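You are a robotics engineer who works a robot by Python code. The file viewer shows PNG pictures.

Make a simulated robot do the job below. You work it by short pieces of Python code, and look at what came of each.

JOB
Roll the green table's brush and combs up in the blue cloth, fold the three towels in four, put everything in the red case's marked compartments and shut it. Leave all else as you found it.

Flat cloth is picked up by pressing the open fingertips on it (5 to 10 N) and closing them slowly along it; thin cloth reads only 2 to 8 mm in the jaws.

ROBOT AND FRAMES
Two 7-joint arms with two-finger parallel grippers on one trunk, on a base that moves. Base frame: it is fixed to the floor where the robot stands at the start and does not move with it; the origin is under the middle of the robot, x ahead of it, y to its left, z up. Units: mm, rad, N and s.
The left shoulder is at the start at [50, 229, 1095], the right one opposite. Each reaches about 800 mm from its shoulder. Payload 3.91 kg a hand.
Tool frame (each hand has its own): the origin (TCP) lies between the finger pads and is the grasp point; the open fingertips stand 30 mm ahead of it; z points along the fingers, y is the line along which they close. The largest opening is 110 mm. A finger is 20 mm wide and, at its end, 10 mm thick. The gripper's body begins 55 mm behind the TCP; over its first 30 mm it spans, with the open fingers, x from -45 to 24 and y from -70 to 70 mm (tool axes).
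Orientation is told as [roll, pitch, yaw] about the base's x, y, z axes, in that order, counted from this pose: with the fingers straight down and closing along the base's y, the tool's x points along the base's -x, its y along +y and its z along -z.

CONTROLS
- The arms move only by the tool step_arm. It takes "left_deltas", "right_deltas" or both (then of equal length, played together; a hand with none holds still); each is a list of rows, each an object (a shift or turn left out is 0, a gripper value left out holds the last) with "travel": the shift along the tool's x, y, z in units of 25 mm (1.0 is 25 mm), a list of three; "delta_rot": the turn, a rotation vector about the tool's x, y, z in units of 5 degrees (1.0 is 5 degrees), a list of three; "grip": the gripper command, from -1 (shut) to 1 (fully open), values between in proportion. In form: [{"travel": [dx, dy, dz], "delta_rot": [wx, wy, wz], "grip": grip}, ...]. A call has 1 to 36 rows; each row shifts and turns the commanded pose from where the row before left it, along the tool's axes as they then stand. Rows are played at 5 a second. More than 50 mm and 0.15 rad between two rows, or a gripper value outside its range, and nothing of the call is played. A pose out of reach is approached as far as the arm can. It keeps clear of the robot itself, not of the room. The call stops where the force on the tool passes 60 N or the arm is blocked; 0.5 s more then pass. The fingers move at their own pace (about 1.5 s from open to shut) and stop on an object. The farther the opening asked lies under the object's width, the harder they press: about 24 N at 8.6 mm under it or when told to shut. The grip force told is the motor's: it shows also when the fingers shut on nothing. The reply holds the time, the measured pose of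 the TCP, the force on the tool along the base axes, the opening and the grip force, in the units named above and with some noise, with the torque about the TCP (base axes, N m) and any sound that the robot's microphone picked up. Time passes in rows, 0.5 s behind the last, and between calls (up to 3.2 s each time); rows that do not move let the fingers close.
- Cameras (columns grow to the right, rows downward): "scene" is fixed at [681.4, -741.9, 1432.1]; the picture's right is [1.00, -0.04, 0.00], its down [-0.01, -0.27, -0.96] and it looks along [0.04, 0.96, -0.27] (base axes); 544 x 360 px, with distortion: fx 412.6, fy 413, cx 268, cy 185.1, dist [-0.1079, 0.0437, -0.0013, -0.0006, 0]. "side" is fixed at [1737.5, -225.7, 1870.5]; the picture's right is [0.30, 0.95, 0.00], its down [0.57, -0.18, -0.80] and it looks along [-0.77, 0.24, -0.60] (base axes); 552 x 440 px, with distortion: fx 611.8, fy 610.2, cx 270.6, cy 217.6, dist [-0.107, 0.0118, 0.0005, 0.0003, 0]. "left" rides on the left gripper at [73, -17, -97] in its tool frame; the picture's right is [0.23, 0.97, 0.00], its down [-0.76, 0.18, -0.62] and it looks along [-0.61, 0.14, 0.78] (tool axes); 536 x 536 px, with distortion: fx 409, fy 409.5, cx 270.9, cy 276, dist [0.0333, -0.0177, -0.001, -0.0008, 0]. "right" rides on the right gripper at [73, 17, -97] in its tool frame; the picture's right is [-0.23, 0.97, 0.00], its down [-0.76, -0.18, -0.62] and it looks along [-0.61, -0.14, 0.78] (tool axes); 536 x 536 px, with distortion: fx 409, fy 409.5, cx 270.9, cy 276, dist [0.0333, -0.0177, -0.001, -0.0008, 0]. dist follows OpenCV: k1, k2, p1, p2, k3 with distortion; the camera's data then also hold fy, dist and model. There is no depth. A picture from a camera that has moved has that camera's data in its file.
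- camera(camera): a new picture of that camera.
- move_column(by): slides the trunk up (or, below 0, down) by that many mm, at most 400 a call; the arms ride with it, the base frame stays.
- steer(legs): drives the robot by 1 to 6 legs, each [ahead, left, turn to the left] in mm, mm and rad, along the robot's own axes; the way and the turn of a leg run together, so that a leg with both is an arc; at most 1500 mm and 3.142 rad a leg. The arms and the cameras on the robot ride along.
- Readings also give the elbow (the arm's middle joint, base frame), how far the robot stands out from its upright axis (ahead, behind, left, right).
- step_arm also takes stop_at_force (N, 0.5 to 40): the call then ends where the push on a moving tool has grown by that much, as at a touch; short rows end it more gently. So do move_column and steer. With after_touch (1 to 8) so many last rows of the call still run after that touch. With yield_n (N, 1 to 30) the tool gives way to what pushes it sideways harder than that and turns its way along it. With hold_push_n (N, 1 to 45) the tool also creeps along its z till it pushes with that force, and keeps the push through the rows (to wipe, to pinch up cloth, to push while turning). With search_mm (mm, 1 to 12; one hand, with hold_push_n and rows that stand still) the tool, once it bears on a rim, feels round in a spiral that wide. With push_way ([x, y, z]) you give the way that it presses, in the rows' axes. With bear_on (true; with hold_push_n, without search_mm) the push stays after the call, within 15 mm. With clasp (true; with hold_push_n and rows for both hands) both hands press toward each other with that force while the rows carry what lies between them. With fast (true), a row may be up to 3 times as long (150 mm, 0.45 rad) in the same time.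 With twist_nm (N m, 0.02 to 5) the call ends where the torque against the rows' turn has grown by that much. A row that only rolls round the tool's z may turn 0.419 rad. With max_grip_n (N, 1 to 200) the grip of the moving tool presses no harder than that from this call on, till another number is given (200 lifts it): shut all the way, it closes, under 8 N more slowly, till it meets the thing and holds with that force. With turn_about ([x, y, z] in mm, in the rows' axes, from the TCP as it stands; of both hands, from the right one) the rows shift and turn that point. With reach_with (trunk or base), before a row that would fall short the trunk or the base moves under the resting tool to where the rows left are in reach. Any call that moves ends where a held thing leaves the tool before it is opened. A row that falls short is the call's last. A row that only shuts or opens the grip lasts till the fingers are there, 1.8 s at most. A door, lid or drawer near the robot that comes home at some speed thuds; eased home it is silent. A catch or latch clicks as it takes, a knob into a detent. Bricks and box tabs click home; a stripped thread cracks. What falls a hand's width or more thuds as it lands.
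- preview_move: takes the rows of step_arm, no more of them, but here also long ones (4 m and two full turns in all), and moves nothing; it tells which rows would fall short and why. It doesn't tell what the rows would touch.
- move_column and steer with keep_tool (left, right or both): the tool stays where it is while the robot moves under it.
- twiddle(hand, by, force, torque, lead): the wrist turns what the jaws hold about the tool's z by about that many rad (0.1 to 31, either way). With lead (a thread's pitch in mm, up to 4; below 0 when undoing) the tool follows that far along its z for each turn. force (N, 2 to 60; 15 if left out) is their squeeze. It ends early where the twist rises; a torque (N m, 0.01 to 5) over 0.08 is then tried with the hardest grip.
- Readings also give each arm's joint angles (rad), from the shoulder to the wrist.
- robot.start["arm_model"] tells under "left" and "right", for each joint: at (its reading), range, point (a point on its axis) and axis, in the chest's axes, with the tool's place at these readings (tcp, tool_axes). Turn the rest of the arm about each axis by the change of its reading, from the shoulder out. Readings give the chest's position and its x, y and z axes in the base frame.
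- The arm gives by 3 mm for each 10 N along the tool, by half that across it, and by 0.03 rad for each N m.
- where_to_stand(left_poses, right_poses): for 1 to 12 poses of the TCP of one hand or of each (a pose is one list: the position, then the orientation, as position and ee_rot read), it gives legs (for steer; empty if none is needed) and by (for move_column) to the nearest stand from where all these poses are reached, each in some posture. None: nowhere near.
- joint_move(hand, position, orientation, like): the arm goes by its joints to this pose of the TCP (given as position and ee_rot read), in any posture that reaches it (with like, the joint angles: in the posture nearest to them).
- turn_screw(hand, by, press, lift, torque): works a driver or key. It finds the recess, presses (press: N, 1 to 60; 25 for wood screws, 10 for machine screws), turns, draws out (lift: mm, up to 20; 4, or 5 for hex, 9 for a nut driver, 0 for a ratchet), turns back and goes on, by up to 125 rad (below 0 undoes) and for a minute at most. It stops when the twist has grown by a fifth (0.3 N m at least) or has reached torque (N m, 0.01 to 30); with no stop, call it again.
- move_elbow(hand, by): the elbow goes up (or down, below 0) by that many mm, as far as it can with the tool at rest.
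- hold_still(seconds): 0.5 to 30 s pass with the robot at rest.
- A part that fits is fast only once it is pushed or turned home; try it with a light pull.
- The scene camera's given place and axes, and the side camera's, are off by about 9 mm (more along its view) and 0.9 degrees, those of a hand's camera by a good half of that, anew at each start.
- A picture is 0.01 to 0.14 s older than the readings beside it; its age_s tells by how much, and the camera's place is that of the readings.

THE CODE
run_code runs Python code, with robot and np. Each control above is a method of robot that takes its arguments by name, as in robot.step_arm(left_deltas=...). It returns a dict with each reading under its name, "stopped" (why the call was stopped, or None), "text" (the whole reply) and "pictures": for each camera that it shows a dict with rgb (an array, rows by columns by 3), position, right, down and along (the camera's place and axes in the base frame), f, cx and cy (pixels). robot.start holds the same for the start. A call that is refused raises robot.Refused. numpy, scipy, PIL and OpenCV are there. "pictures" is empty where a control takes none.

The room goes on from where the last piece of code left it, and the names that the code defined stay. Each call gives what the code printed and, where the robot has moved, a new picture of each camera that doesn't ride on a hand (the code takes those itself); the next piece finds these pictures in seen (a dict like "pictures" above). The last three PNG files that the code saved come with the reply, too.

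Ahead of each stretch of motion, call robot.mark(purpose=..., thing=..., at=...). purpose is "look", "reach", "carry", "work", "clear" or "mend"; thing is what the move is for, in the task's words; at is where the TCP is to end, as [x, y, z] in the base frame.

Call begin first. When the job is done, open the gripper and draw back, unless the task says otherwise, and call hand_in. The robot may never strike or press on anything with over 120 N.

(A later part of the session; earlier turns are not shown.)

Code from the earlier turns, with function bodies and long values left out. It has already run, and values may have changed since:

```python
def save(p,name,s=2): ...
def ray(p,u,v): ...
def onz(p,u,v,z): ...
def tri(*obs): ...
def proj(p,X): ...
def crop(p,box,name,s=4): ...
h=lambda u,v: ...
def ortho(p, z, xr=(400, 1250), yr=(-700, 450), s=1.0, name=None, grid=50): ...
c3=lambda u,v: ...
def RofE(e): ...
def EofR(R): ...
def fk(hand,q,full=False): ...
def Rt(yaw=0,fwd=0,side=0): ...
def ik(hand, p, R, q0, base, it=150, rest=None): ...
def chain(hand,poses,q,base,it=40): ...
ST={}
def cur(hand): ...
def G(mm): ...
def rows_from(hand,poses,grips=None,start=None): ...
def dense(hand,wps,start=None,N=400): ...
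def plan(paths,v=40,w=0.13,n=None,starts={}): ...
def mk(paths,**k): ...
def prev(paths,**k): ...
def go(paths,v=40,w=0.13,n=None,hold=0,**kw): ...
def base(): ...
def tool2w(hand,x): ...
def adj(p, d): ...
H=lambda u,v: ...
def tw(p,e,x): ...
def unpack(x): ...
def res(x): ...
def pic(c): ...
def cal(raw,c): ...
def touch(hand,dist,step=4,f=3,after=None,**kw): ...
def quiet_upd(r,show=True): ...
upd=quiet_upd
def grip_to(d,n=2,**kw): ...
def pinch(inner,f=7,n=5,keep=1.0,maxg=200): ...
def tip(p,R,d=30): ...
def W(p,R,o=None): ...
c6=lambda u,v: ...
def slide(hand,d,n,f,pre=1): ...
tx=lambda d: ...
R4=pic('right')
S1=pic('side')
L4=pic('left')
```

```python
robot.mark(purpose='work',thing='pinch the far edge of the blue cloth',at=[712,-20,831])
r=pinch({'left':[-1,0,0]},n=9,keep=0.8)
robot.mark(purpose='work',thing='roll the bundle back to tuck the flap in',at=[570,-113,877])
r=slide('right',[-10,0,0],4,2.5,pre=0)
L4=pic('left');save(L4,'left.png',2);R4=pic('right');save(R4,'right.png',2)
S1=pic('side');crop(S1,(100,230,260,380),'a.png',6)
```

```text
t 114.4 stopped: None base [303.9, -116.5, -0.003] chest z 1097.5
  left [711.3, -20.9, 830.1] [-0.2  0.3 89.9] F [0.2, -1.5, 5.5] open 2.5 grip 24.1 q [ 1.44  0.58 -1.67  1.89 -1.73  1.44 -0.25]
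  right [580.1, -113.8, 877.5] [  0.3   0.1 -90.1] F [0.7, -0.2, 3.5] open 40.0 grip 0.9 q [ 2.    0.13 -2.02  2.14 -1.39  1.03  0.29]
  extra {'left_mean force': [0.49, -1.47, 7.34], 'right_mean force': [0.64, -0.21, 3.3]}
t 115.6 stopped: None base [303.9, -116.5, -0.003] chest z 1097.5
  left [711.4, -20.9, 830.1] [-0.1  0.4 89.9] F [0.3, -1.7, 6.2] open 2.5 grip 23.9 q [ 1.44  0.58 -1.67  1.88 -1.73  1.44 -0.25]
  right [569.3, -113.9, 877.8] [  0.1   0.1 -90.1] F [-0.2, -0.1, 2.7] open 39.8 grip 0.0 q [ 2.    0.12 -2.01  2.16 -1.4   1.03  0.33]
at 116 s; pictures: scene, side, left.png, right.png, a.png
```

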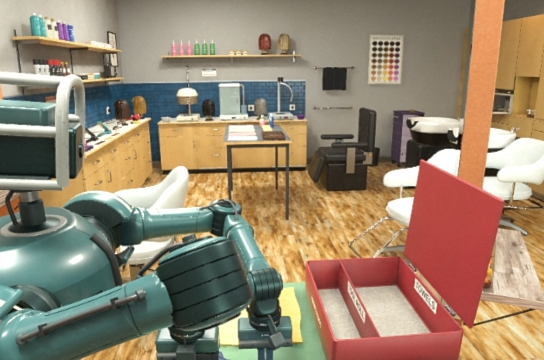

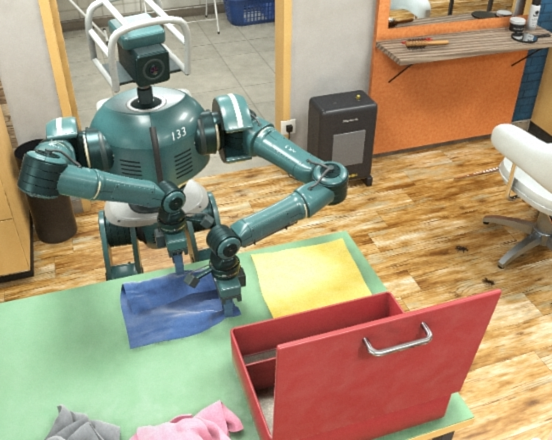

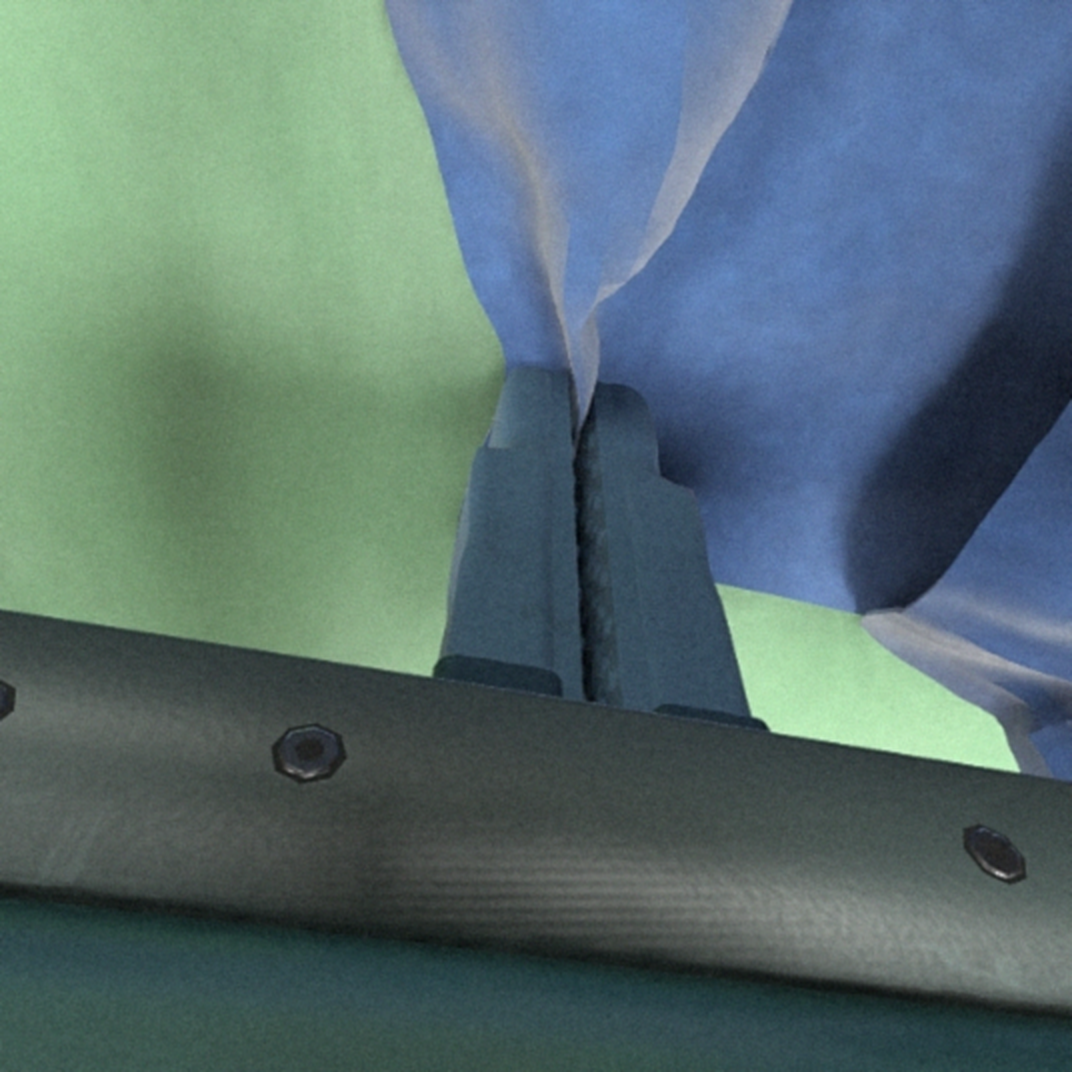

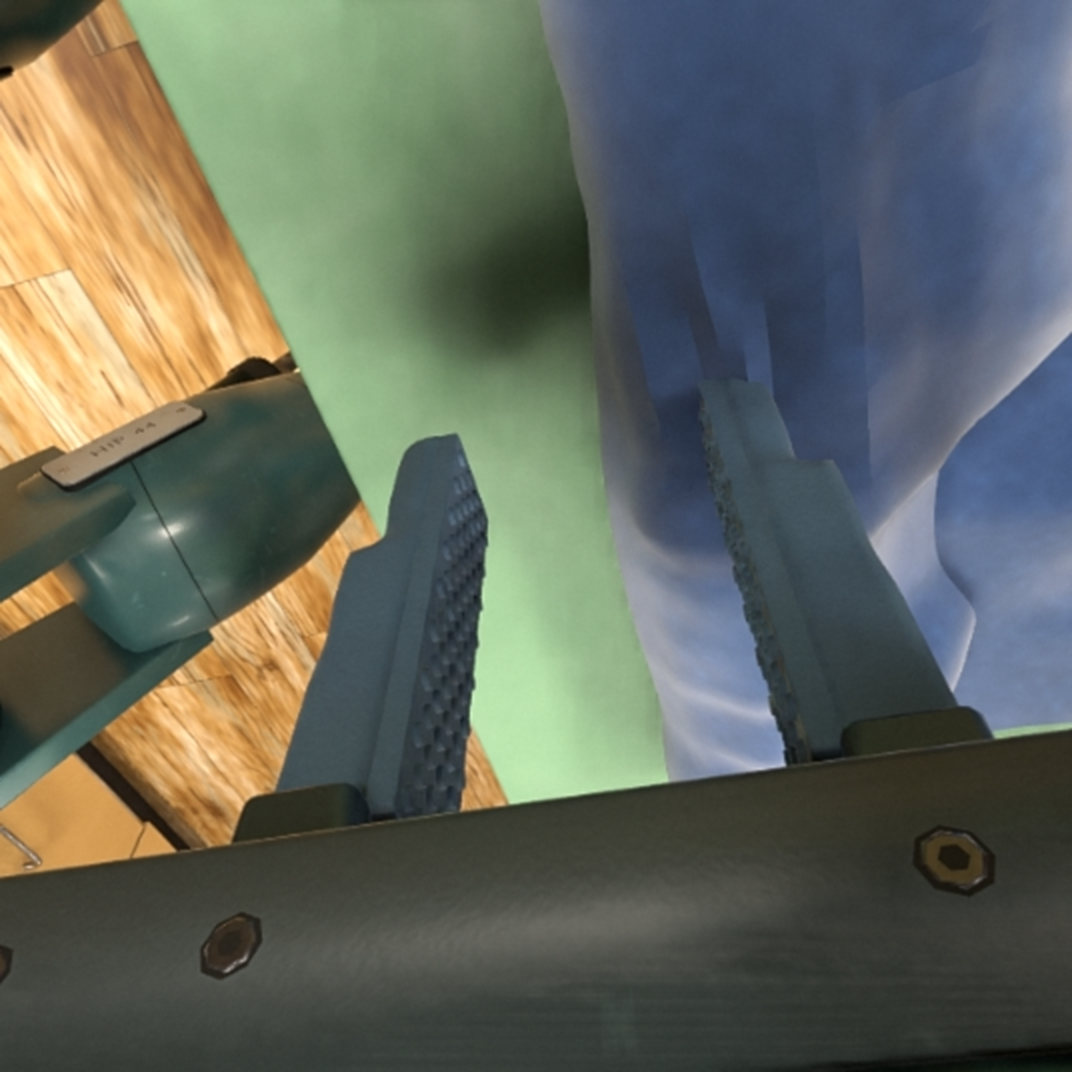

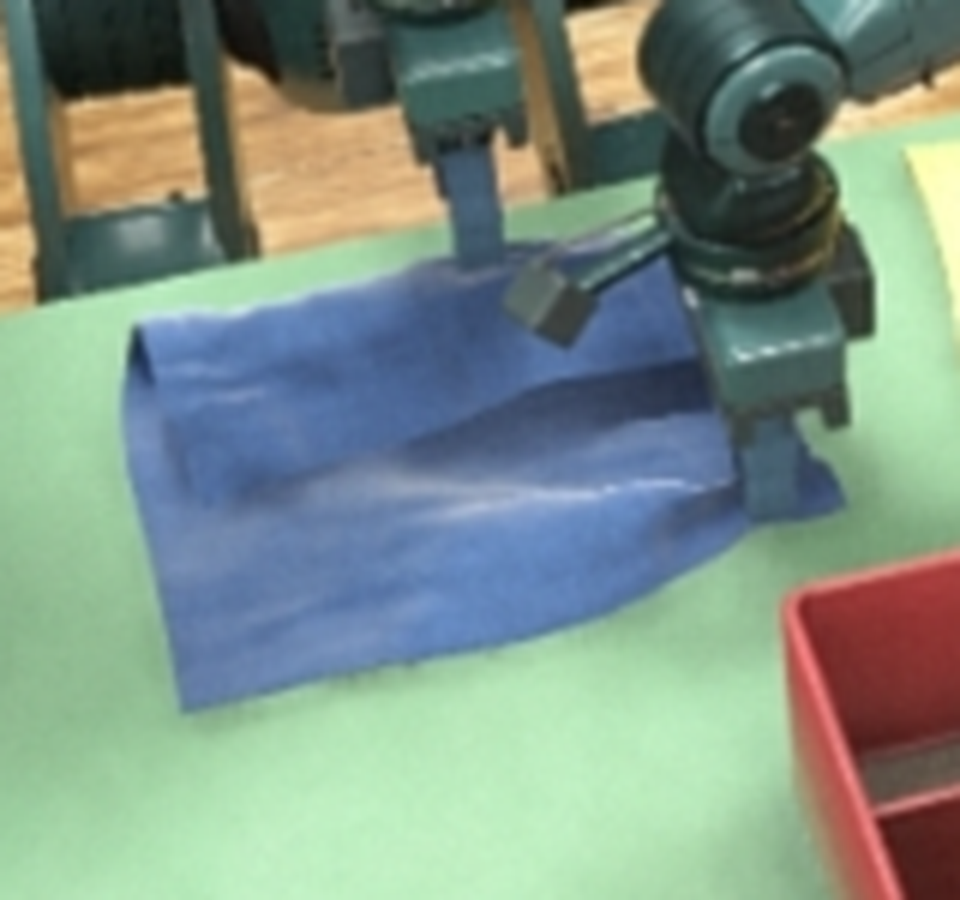

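```python
robot.mark(purpose='reach',thing='far edge of the blue cloth',at=[724,-238,832])
pa={'right':[([571,-114,886],Rt(-90),40),([590,-140,915],Rt(-90),48),([690,-228,900],Rt(-90),56),([724,-238,850],Rt(-90),56)]}
r=prev(pa,v=25)
r=go(pa,v=25)
L4=pic('left');save(L4,'left.png',2);R4=pic('right');save(R4,'right.png',2)
S1=pic('side');crop(S1,(100,230,260,380),'a.png',6)
```

```text
11 rows: every row is in reach
t 118.4 stopped: None base [303.9, -116.5, -0.003] chest z 1098.3
  left [711.5, -20.8, 830.1] [-0.1  0.4 90. ] F [0.4, -1.7, 6.3] open 2.5 grip 24.3 q [ 1.44  0.58 -1.67  1.88 -1.73  1.44 -0.25]
  right [724.4, -237.4, 848.5] [ -0.2   0.1 -90. ] F [0.0, -0.4, 0.0] open 55.7 grip 0.0 q [ 1.87  0.51 -2.14  1.86 -1.41  1.1  -0.34]
  miss right [ 0.4  0.6 -1.5]
at 118 s; pictures: scene, side, left.png, right.png, a.png
```

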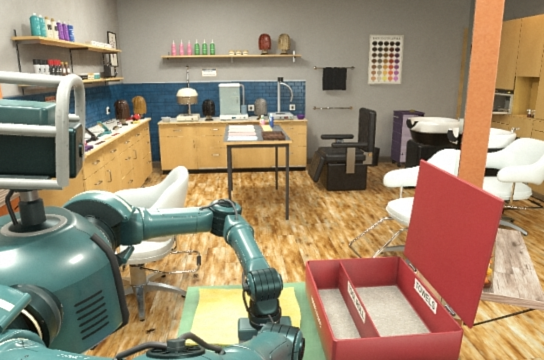

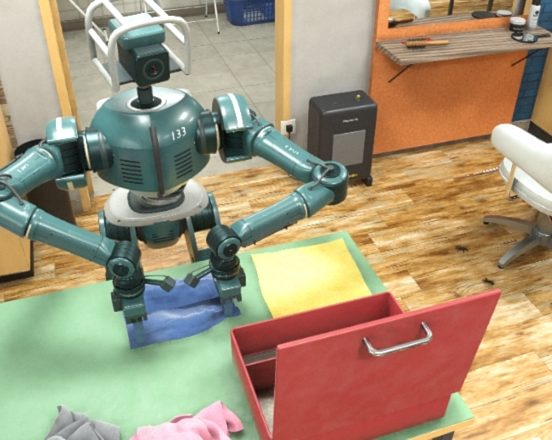

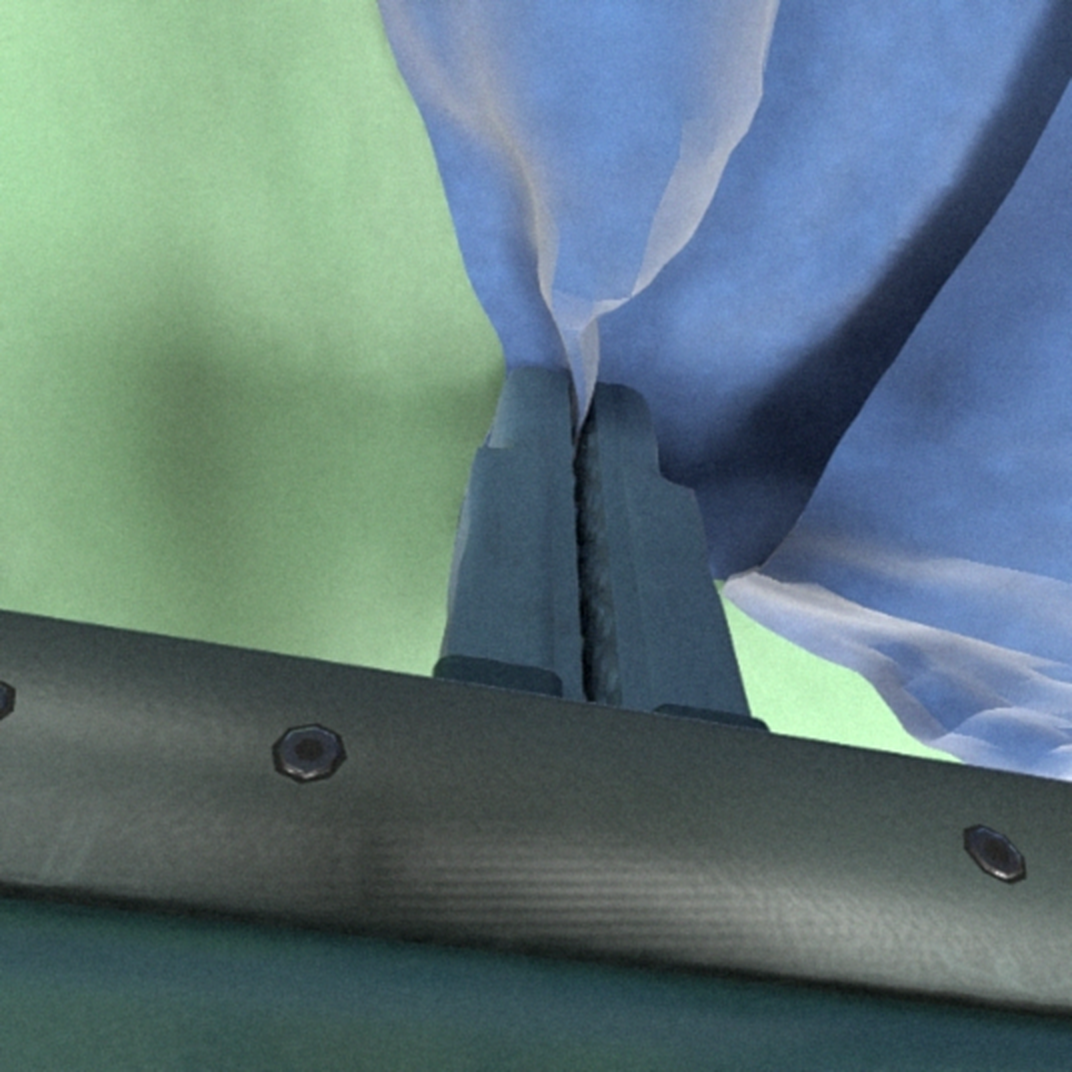

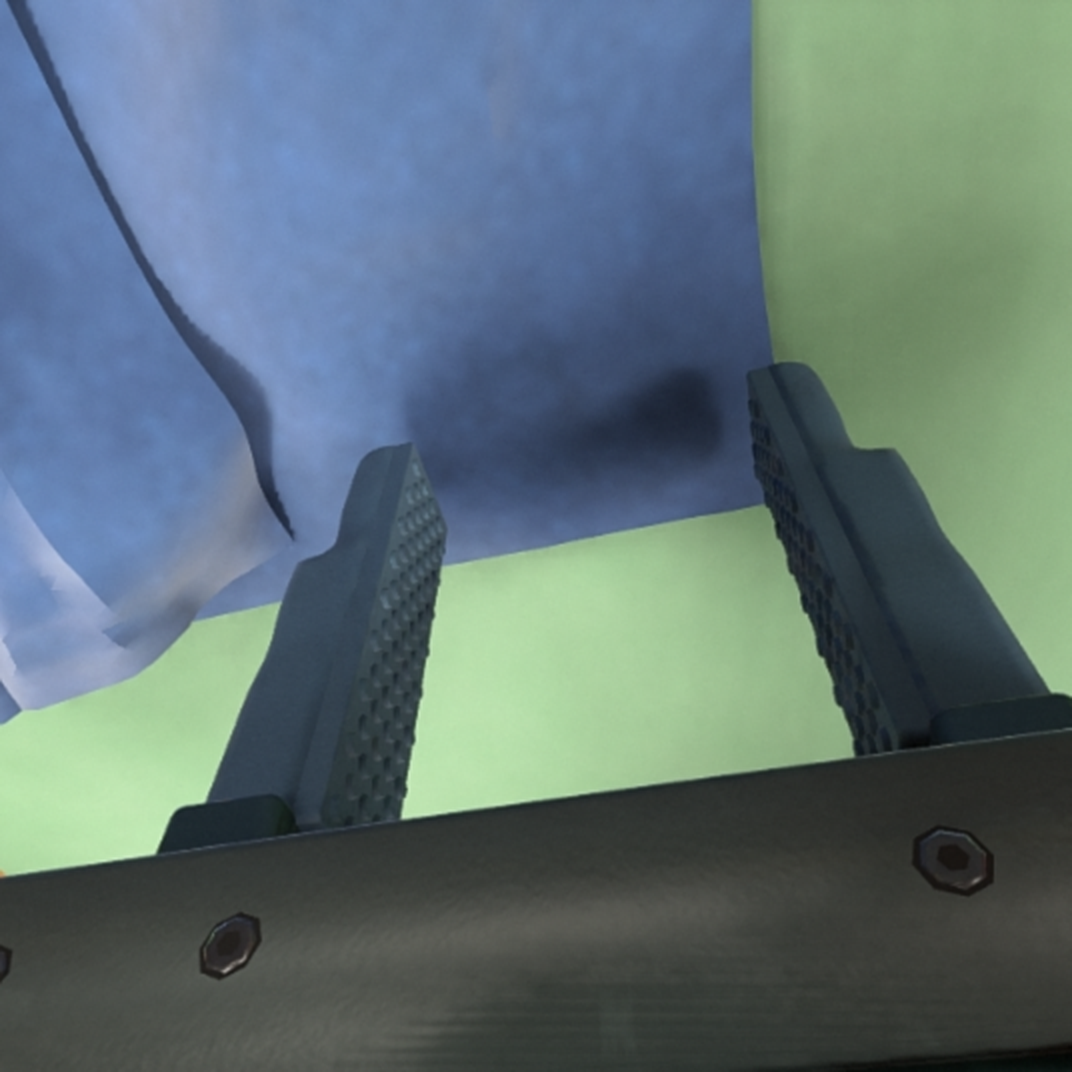

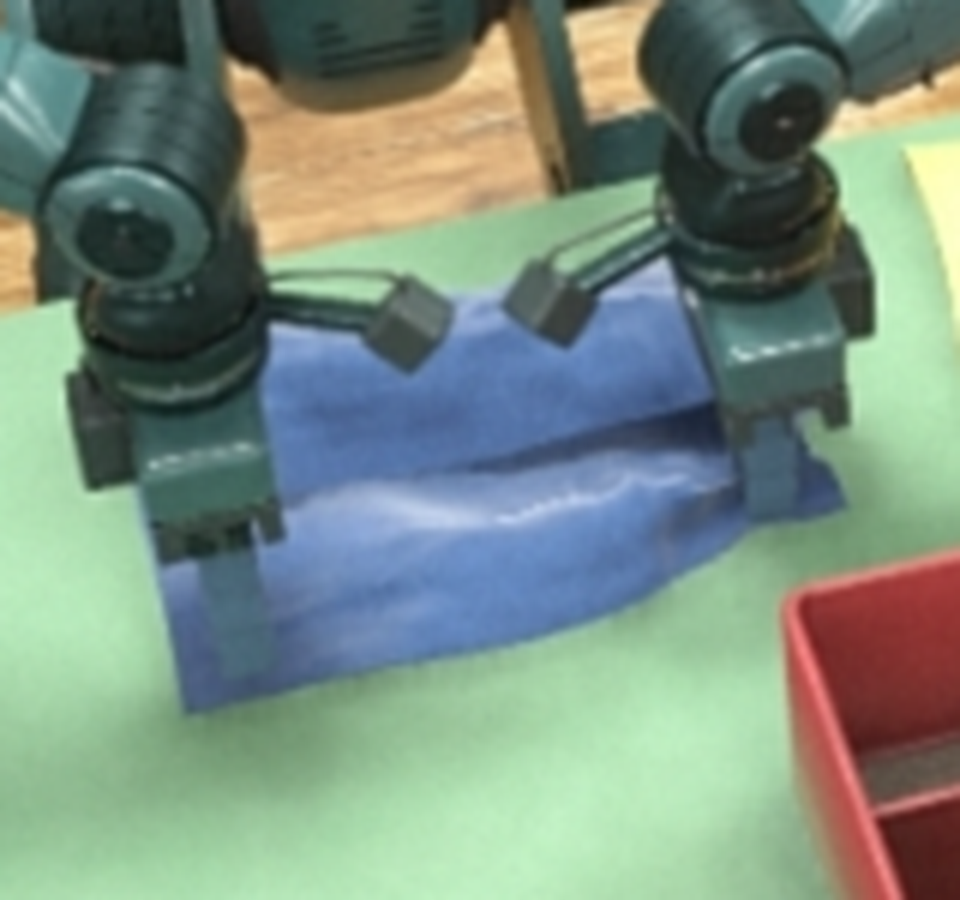

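```python
for z in (804,815):
    print(z,'flap L',[onz(L4,*h(*uv),z).round() for uv in [(725,580),(800,520),(900,370),(1070,80)]],'flap R',[onz(R4,*h(*uv),z).round() for uv in [(10,0),(150,290),(240,420),(292,542),(150,670)]])
print('tail',[onz(R4,*h(*uv),801).round() for uv in [(752,10),(762,280),(760,505),(450,565),(200,620)]])
for uv in [(280,335),(460,297),(660,265)]:
    print([onz(S1,*c6(*uv),z).round() for z in (820,830,840,850)])
print('flap side',[onz(S1,*c6(*uv),806).round() for uv in [(300,497),(470,466),(700,403)]])
print(tri((L4,*h(900,370)),(S1,*c6(680,408))),tri((L4,*h(1070,80)),(S1,*c6(590,430))))
```

```text
804 flap L [array([673.,   3., 804.]), array([665., -13., 804.]), array([662., -45., 804.]), array([660., -86., 804.])] flap R [array([ 660., -157.,  804.]), array([ 658., -198.,  804.]), array([ 661., -224.,  804.]), array([ 658., -253.,  804.]), array([ 609., -281.,  804.])]
815 flap L [array([678.,  -5., 815.]), array([671., -20., 815.]), array([668., -48., 815.]), array([667., -86., 815.])] flap R [array([ 666., -158.,  815.]), array([ 664., -195.,  815.]), array([ 667., -219.,  815.]), array([ 664., -246.,  815.]), array([ 619., -272.,  815.])]
tail [array([ 760., -182.,  801.]), array([ 759., -221.,  801.]), array([ 755., -268.,  801.]), array([ 688., -269.,  801.]), array([ 626., -272.,  801.])]
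[array([ 582., -201.,  820.]), array([ 593., -202.,  830.]), array([ 604., -202.,  840.]), array([ 615., -202.,  850.])]
[array([ 581., -125.,  820.]), array([ 592., -126.,  830.]), array([ 603., -127.,  840.]), array([ 614., -128.,  850.])]
[array([586., -40., 820.]), array([597., -42., 830.]), array([608., -44., 840.]), array([619., -45., 850.])]
flap side [array([ 664., -207.,  806.]), array([ 666., -138.,  806.]), array([658., -40., 806.])]
(array([669.6, -50. , 817.3]), [0.8, 0.8]) (array([662.1, -86.8, 807.5]), [0.4, 0.4])
at 118 s; pictures: none, as the robot has not moved
```

```python
r=go({'right':[([720,-238,833],Rt(-90),56)]},v=10)
robot.mark(purpose='work',thing='pinch the far edge of the blue cloth',at=[700,-238,831])
r=pinch({'right':[-1,0,0]},n=9,keep=0.8)
R4=pic('right');save(R4,'right.png',2)
```

```text
t 119.3 stopped: None base [303.9, -116.5, -0.003] chest z 1098.3
  left [711.5, -20.8, 830.1] [-0.1  0.4 90. ] F [0.3, -1.4, 6.4] open 2.5 grip 23.8 q [ 1.44  0.58 -1.67  1.88 -1.73  1.44 -0.25]
  right [720.0, -237.9, 833.6] [ -0.2   0.  -90.1] F [0.1, -0.2, 0.2] open 55.7 grip 0.1 q [ 1.85  0.51 -2.16  1.87 -1.45  1.08 -0.32]
  miss right [0.  0.1 0.6]
t 122.1 stopped: None base [303.9, -116.5, -0.003] chest z 1098.4
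  left [711.4, -20.8, 830.1] [-0.2  0.4 90. ] F [0.6, -1.9, 6.4] open 2.5 grip 24.0 q [ 1.44  0.58 -1.67  1.88 -1.73  1.44 -0.25]
  right [700.9, -237.4, 832.3] [  0.7  -0.1 -89.9] F [1.2, -0.3, 7.5] open 11.5 grip 23.4 q [ 1.86  0.52 -2.17  1.96 -1.5   1.06 -0.24]
  extra {'left_mean force': [0.64, -1.79, 6.16], 'right_mean force': [1.65, -0.3, 7.13]}
at 122 s; pictures: scene, side, right.png
```

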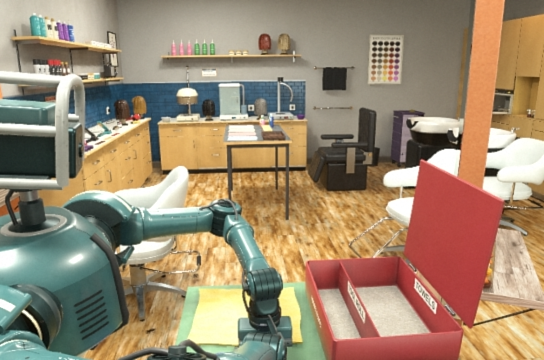

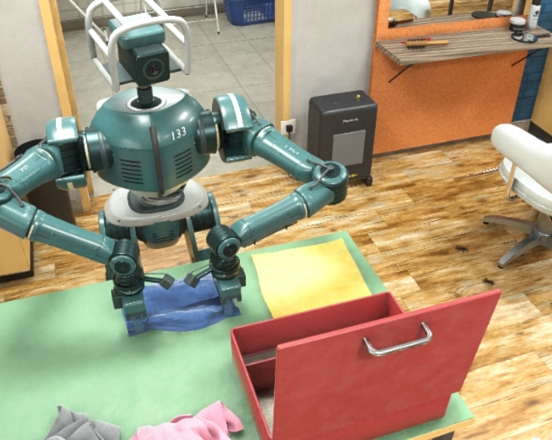

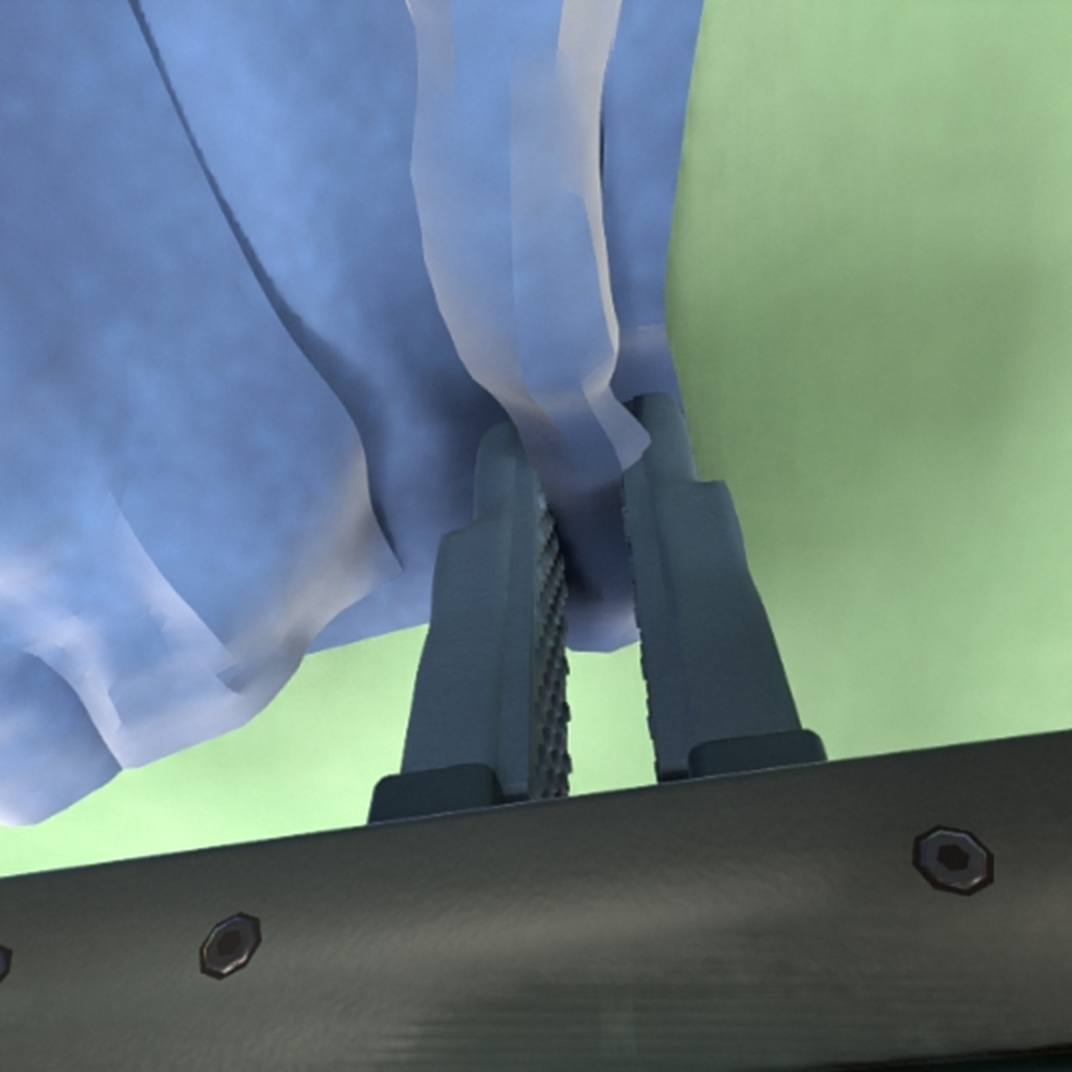

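```python
pa={'left':[W([702,-21,824],Rt(90,4)),W([678,-21,852],Rt(90,10)),W([635,-21,862],Rt(90,16)),W([600,-21,858],Rt(90,20)),W([583,-21,850],Rt(90,20))],
    'right':[W([692,-237,822],Rt(-90,4)),W([672,-237,846],Rt(-90,10)),W([632,-237,854],Rt(-90,16)),W([598,-237,851],Rt(-90,20)),W([580,-237,842],Rt(-90,20))]}
r=prev(pa,v=14)
for b in [base(),(base()[0]-60,)+base()[1:],base()[:3]+(1190,)]:
    print(b)
    for hh in pa: chain(hh,[w[:2] for w in pa[hh][-1:]],ST[hh+'_joint angles'],b)
```

```text
14 rows: left hand would fall short: row 12, 13 (row 12: joint 4 at its end (1 is at the shoulder); short by 8.0 mm and 0.017 rad; the last pose is in reach with the trunk moved by 100.0 mm; with reach_with the robot looks for a place from which the rows are in reach)
right hand would fall short: row 11, 12, 13, 14 (row 11: joint 4 at its end (1 is at the shoulder); short by 6.0 mm and 0.017 rad; the last pose is in reach with the trunk moved by 100.0 mm; with reach_with the robot looks for a place from which the rows are in reach)
(299.6, -117.2, -0.003, 1098.4)
left [573. -21. 878.] [-20.   0.  90.] q [ 1.73  0.5  -1.91  2.5  -2.02  1.49  0.55] err 23.5 4.0 elbow [ 629.  243. 1138.]
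right [ 570. -237.  870.] [ 20.   0. -90.] q [ 1.72  0.61 -1.97  2.5  -2.1   1.47  0.5 ] err 40.6 6.9 elbow [ 612. -508. 1131.]
(239.60000000000002, -117.2, -0.003, 1098.4)
left [573. -21. 878.] [-20.   0.  90.] q [ 1.67  0.59 -1.84  2.4  -2.01  1.46  0.29] err 0.0 0.0 elbow [ 557.  269. 1121.]
right [ 570. -237.  870.] [ 20.   0. -90.] q [ 1.68  0.68 -1.9   2.44 -2.06  1.42  0.26] err 0.0 0.0 elbow [ 541. -527. 1120.]
(299.6, -117.2, -0.003, 1190)
left [573. -21. 878.] [-20.   0.  90.] q [ 1.38  0.51 -2.03  2.45 -2.42  1.53  0.5 ] err 0.0 0.0 elbow [ 623.  248. 1128.]
right [ 570. -237.  870.] [ 20.   0. -90.] q [ 1.35  0.61 -2.06  2.48 -2.5   1.5   0.45] err 0.0 0.0 elbow [ 603. -511. 1123.]
at 122 s; pictures: scene, side
```

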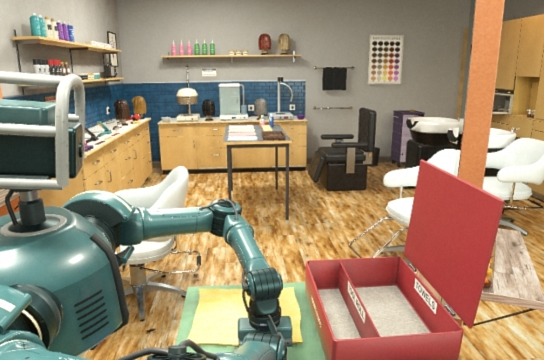

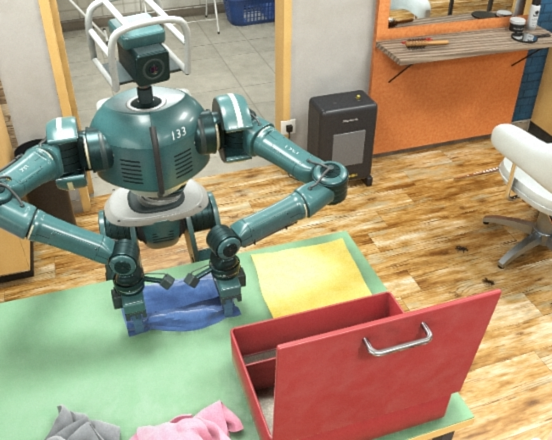

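```python
robot.mark(purpose='work',thing='wind the tail of the blue cloth round the tools',at=[570,-237,870])
pa={'left':[W([702,-21,824],Rt(90,5)),W([684,-21,850],Rt(90,12)),W([672,-21,860],Rt(90,17))],
    'right':[W([692,-237,822],Rt(-90,5)),W([678,-237,845],Rt(-90,12)),W([668,-237,853],Rt(-90,17))]}
r=go(pa,v=14)
L4=pic('left');save(L4,'left.png',2);R4=pic('right');save(R4,'right.png',2)
S1=pic('side');crop(S1,(100,230,260,380),'a.png',6)
```

```text
t 124.0 stopped: None base [303.9, -116.5, -0.003] chest z 1098.3
  left [663.7, -20.4, 886.0] [-16.7  -0.4  90.1] F [0.2, 0.3, -0.7] open 2.5 grip 23.9 q [ 1.54  0.64 -1.66  2.28 -1.95  1.54  0.1 ]
  right [659.3, -236.9, 879.3] [ 16.3  -0.1 -90.1] F [0.0, -0.4, -0.2] open 11.5 grip 23.5 q [ 2.02  0.57 -2.17  2.31 -1.83  1.1   0.19]
  miss left [ 0.5  0.6 -2.7]
  miss right [ 0.1  0.1 -2.4]
at 124 s; pictures: scene, side, left.png, right.png, a.png
```

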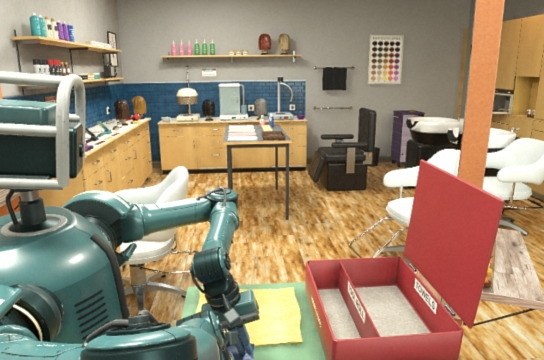

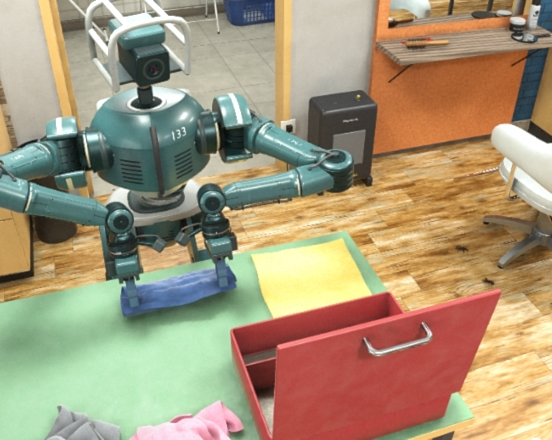

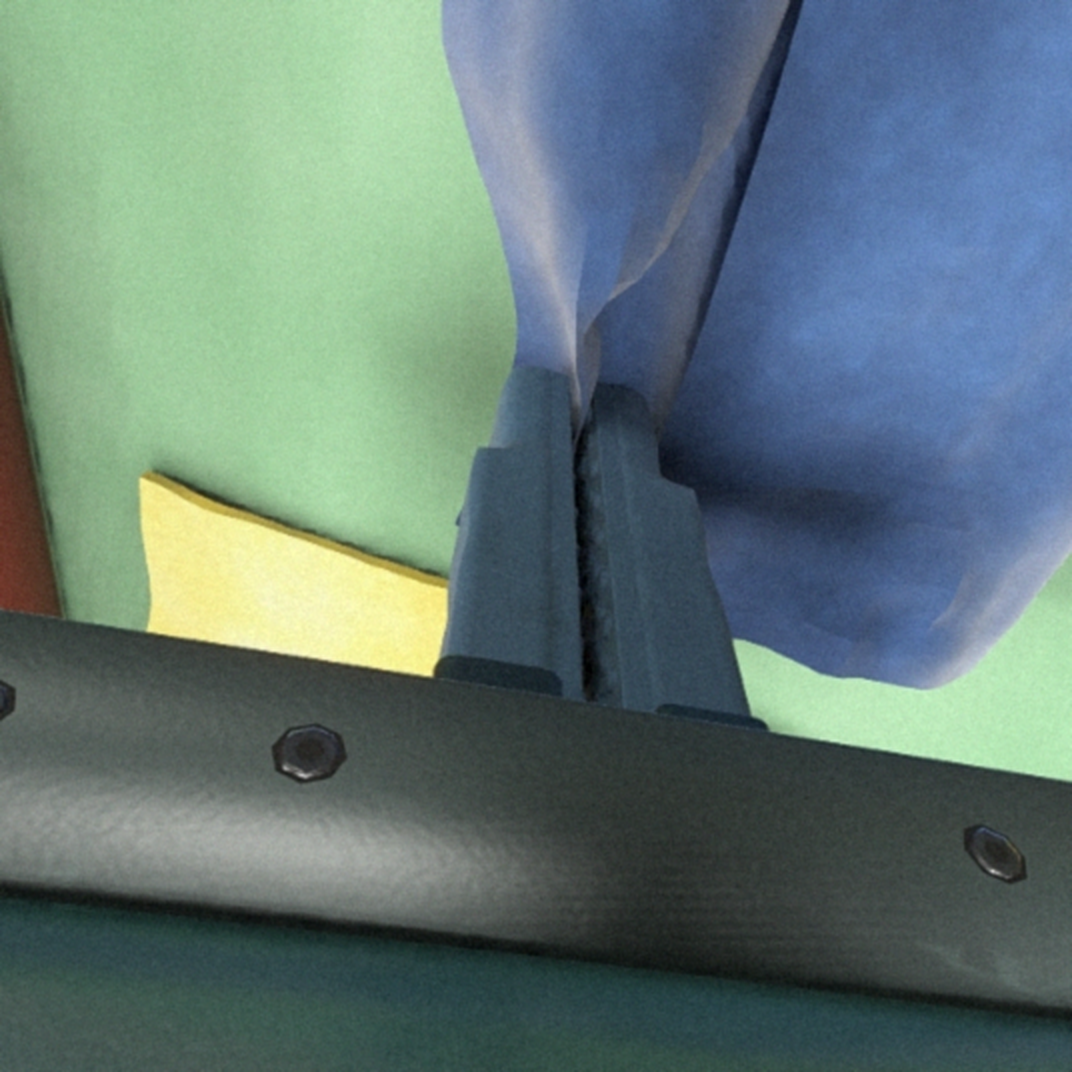

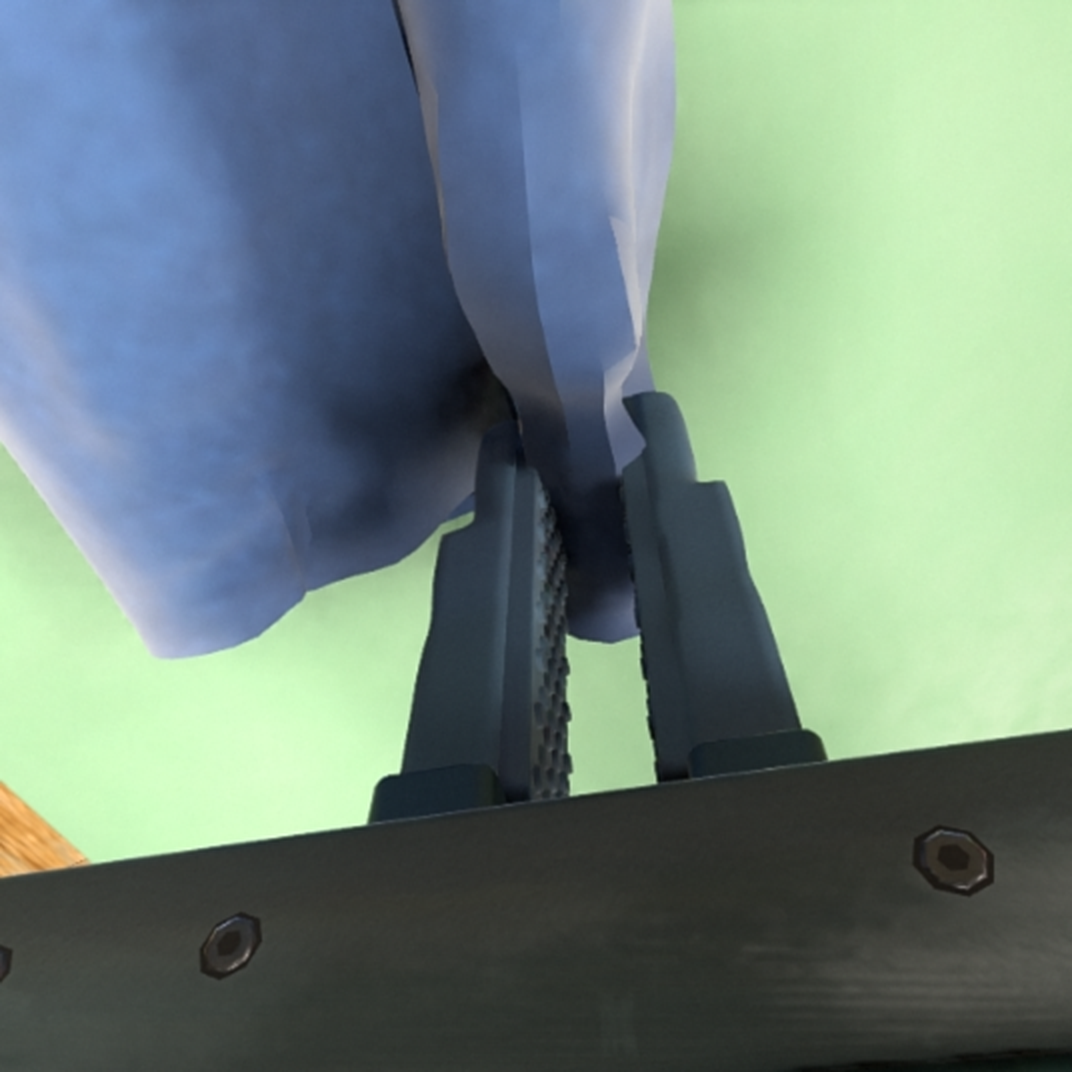

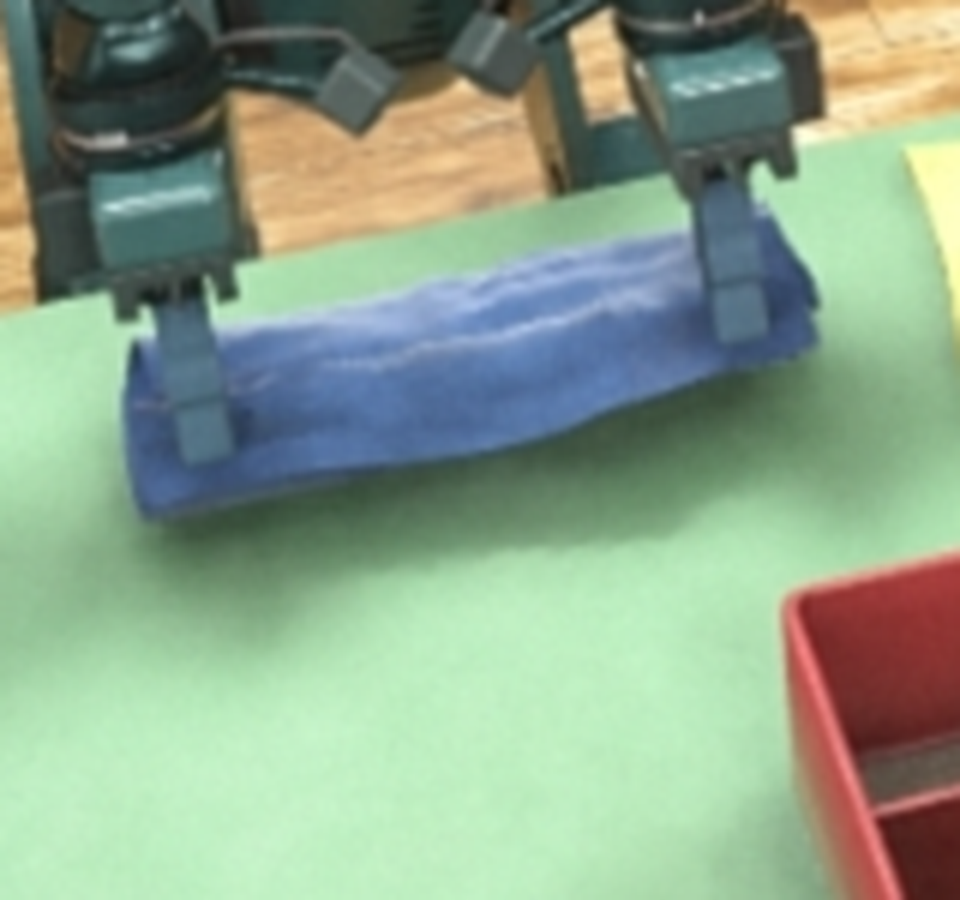

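```python
r=upd(robot.steer(legs=[[-70,0,0]],stop_at_force=10))
L4=pic('left');save(L4,'left.png',2);R4=pic('right');save(R4,'right.png',2)
S1=pic('side');crop(S1,(100,230,260,380),'a.png',6)
```

```text
t 126.2 stopped: None base [232.8, -116.3, -0.004] chest z 1098.2
  left [595.1, -19.9, 885.4] [-16.6  -0.4  90. ] F [0.4, 0.3, -0.6] open 2.5 grip 23.9 q [ 1.54  0.64 -1.66  2.28 -1.95  1.54  0.09]
  right [590.6, -236.5, 879.0] [ 16.2  -0.1 -90.1] F [0.3, -0.5, -0.1] open 11.5 grip 23.8 q [ 2.02  0.57 -2.17  2.31 -1.83  1.1   0.19]
at 126 s; pictures: scene, side, left.png, right.png, a.png
```

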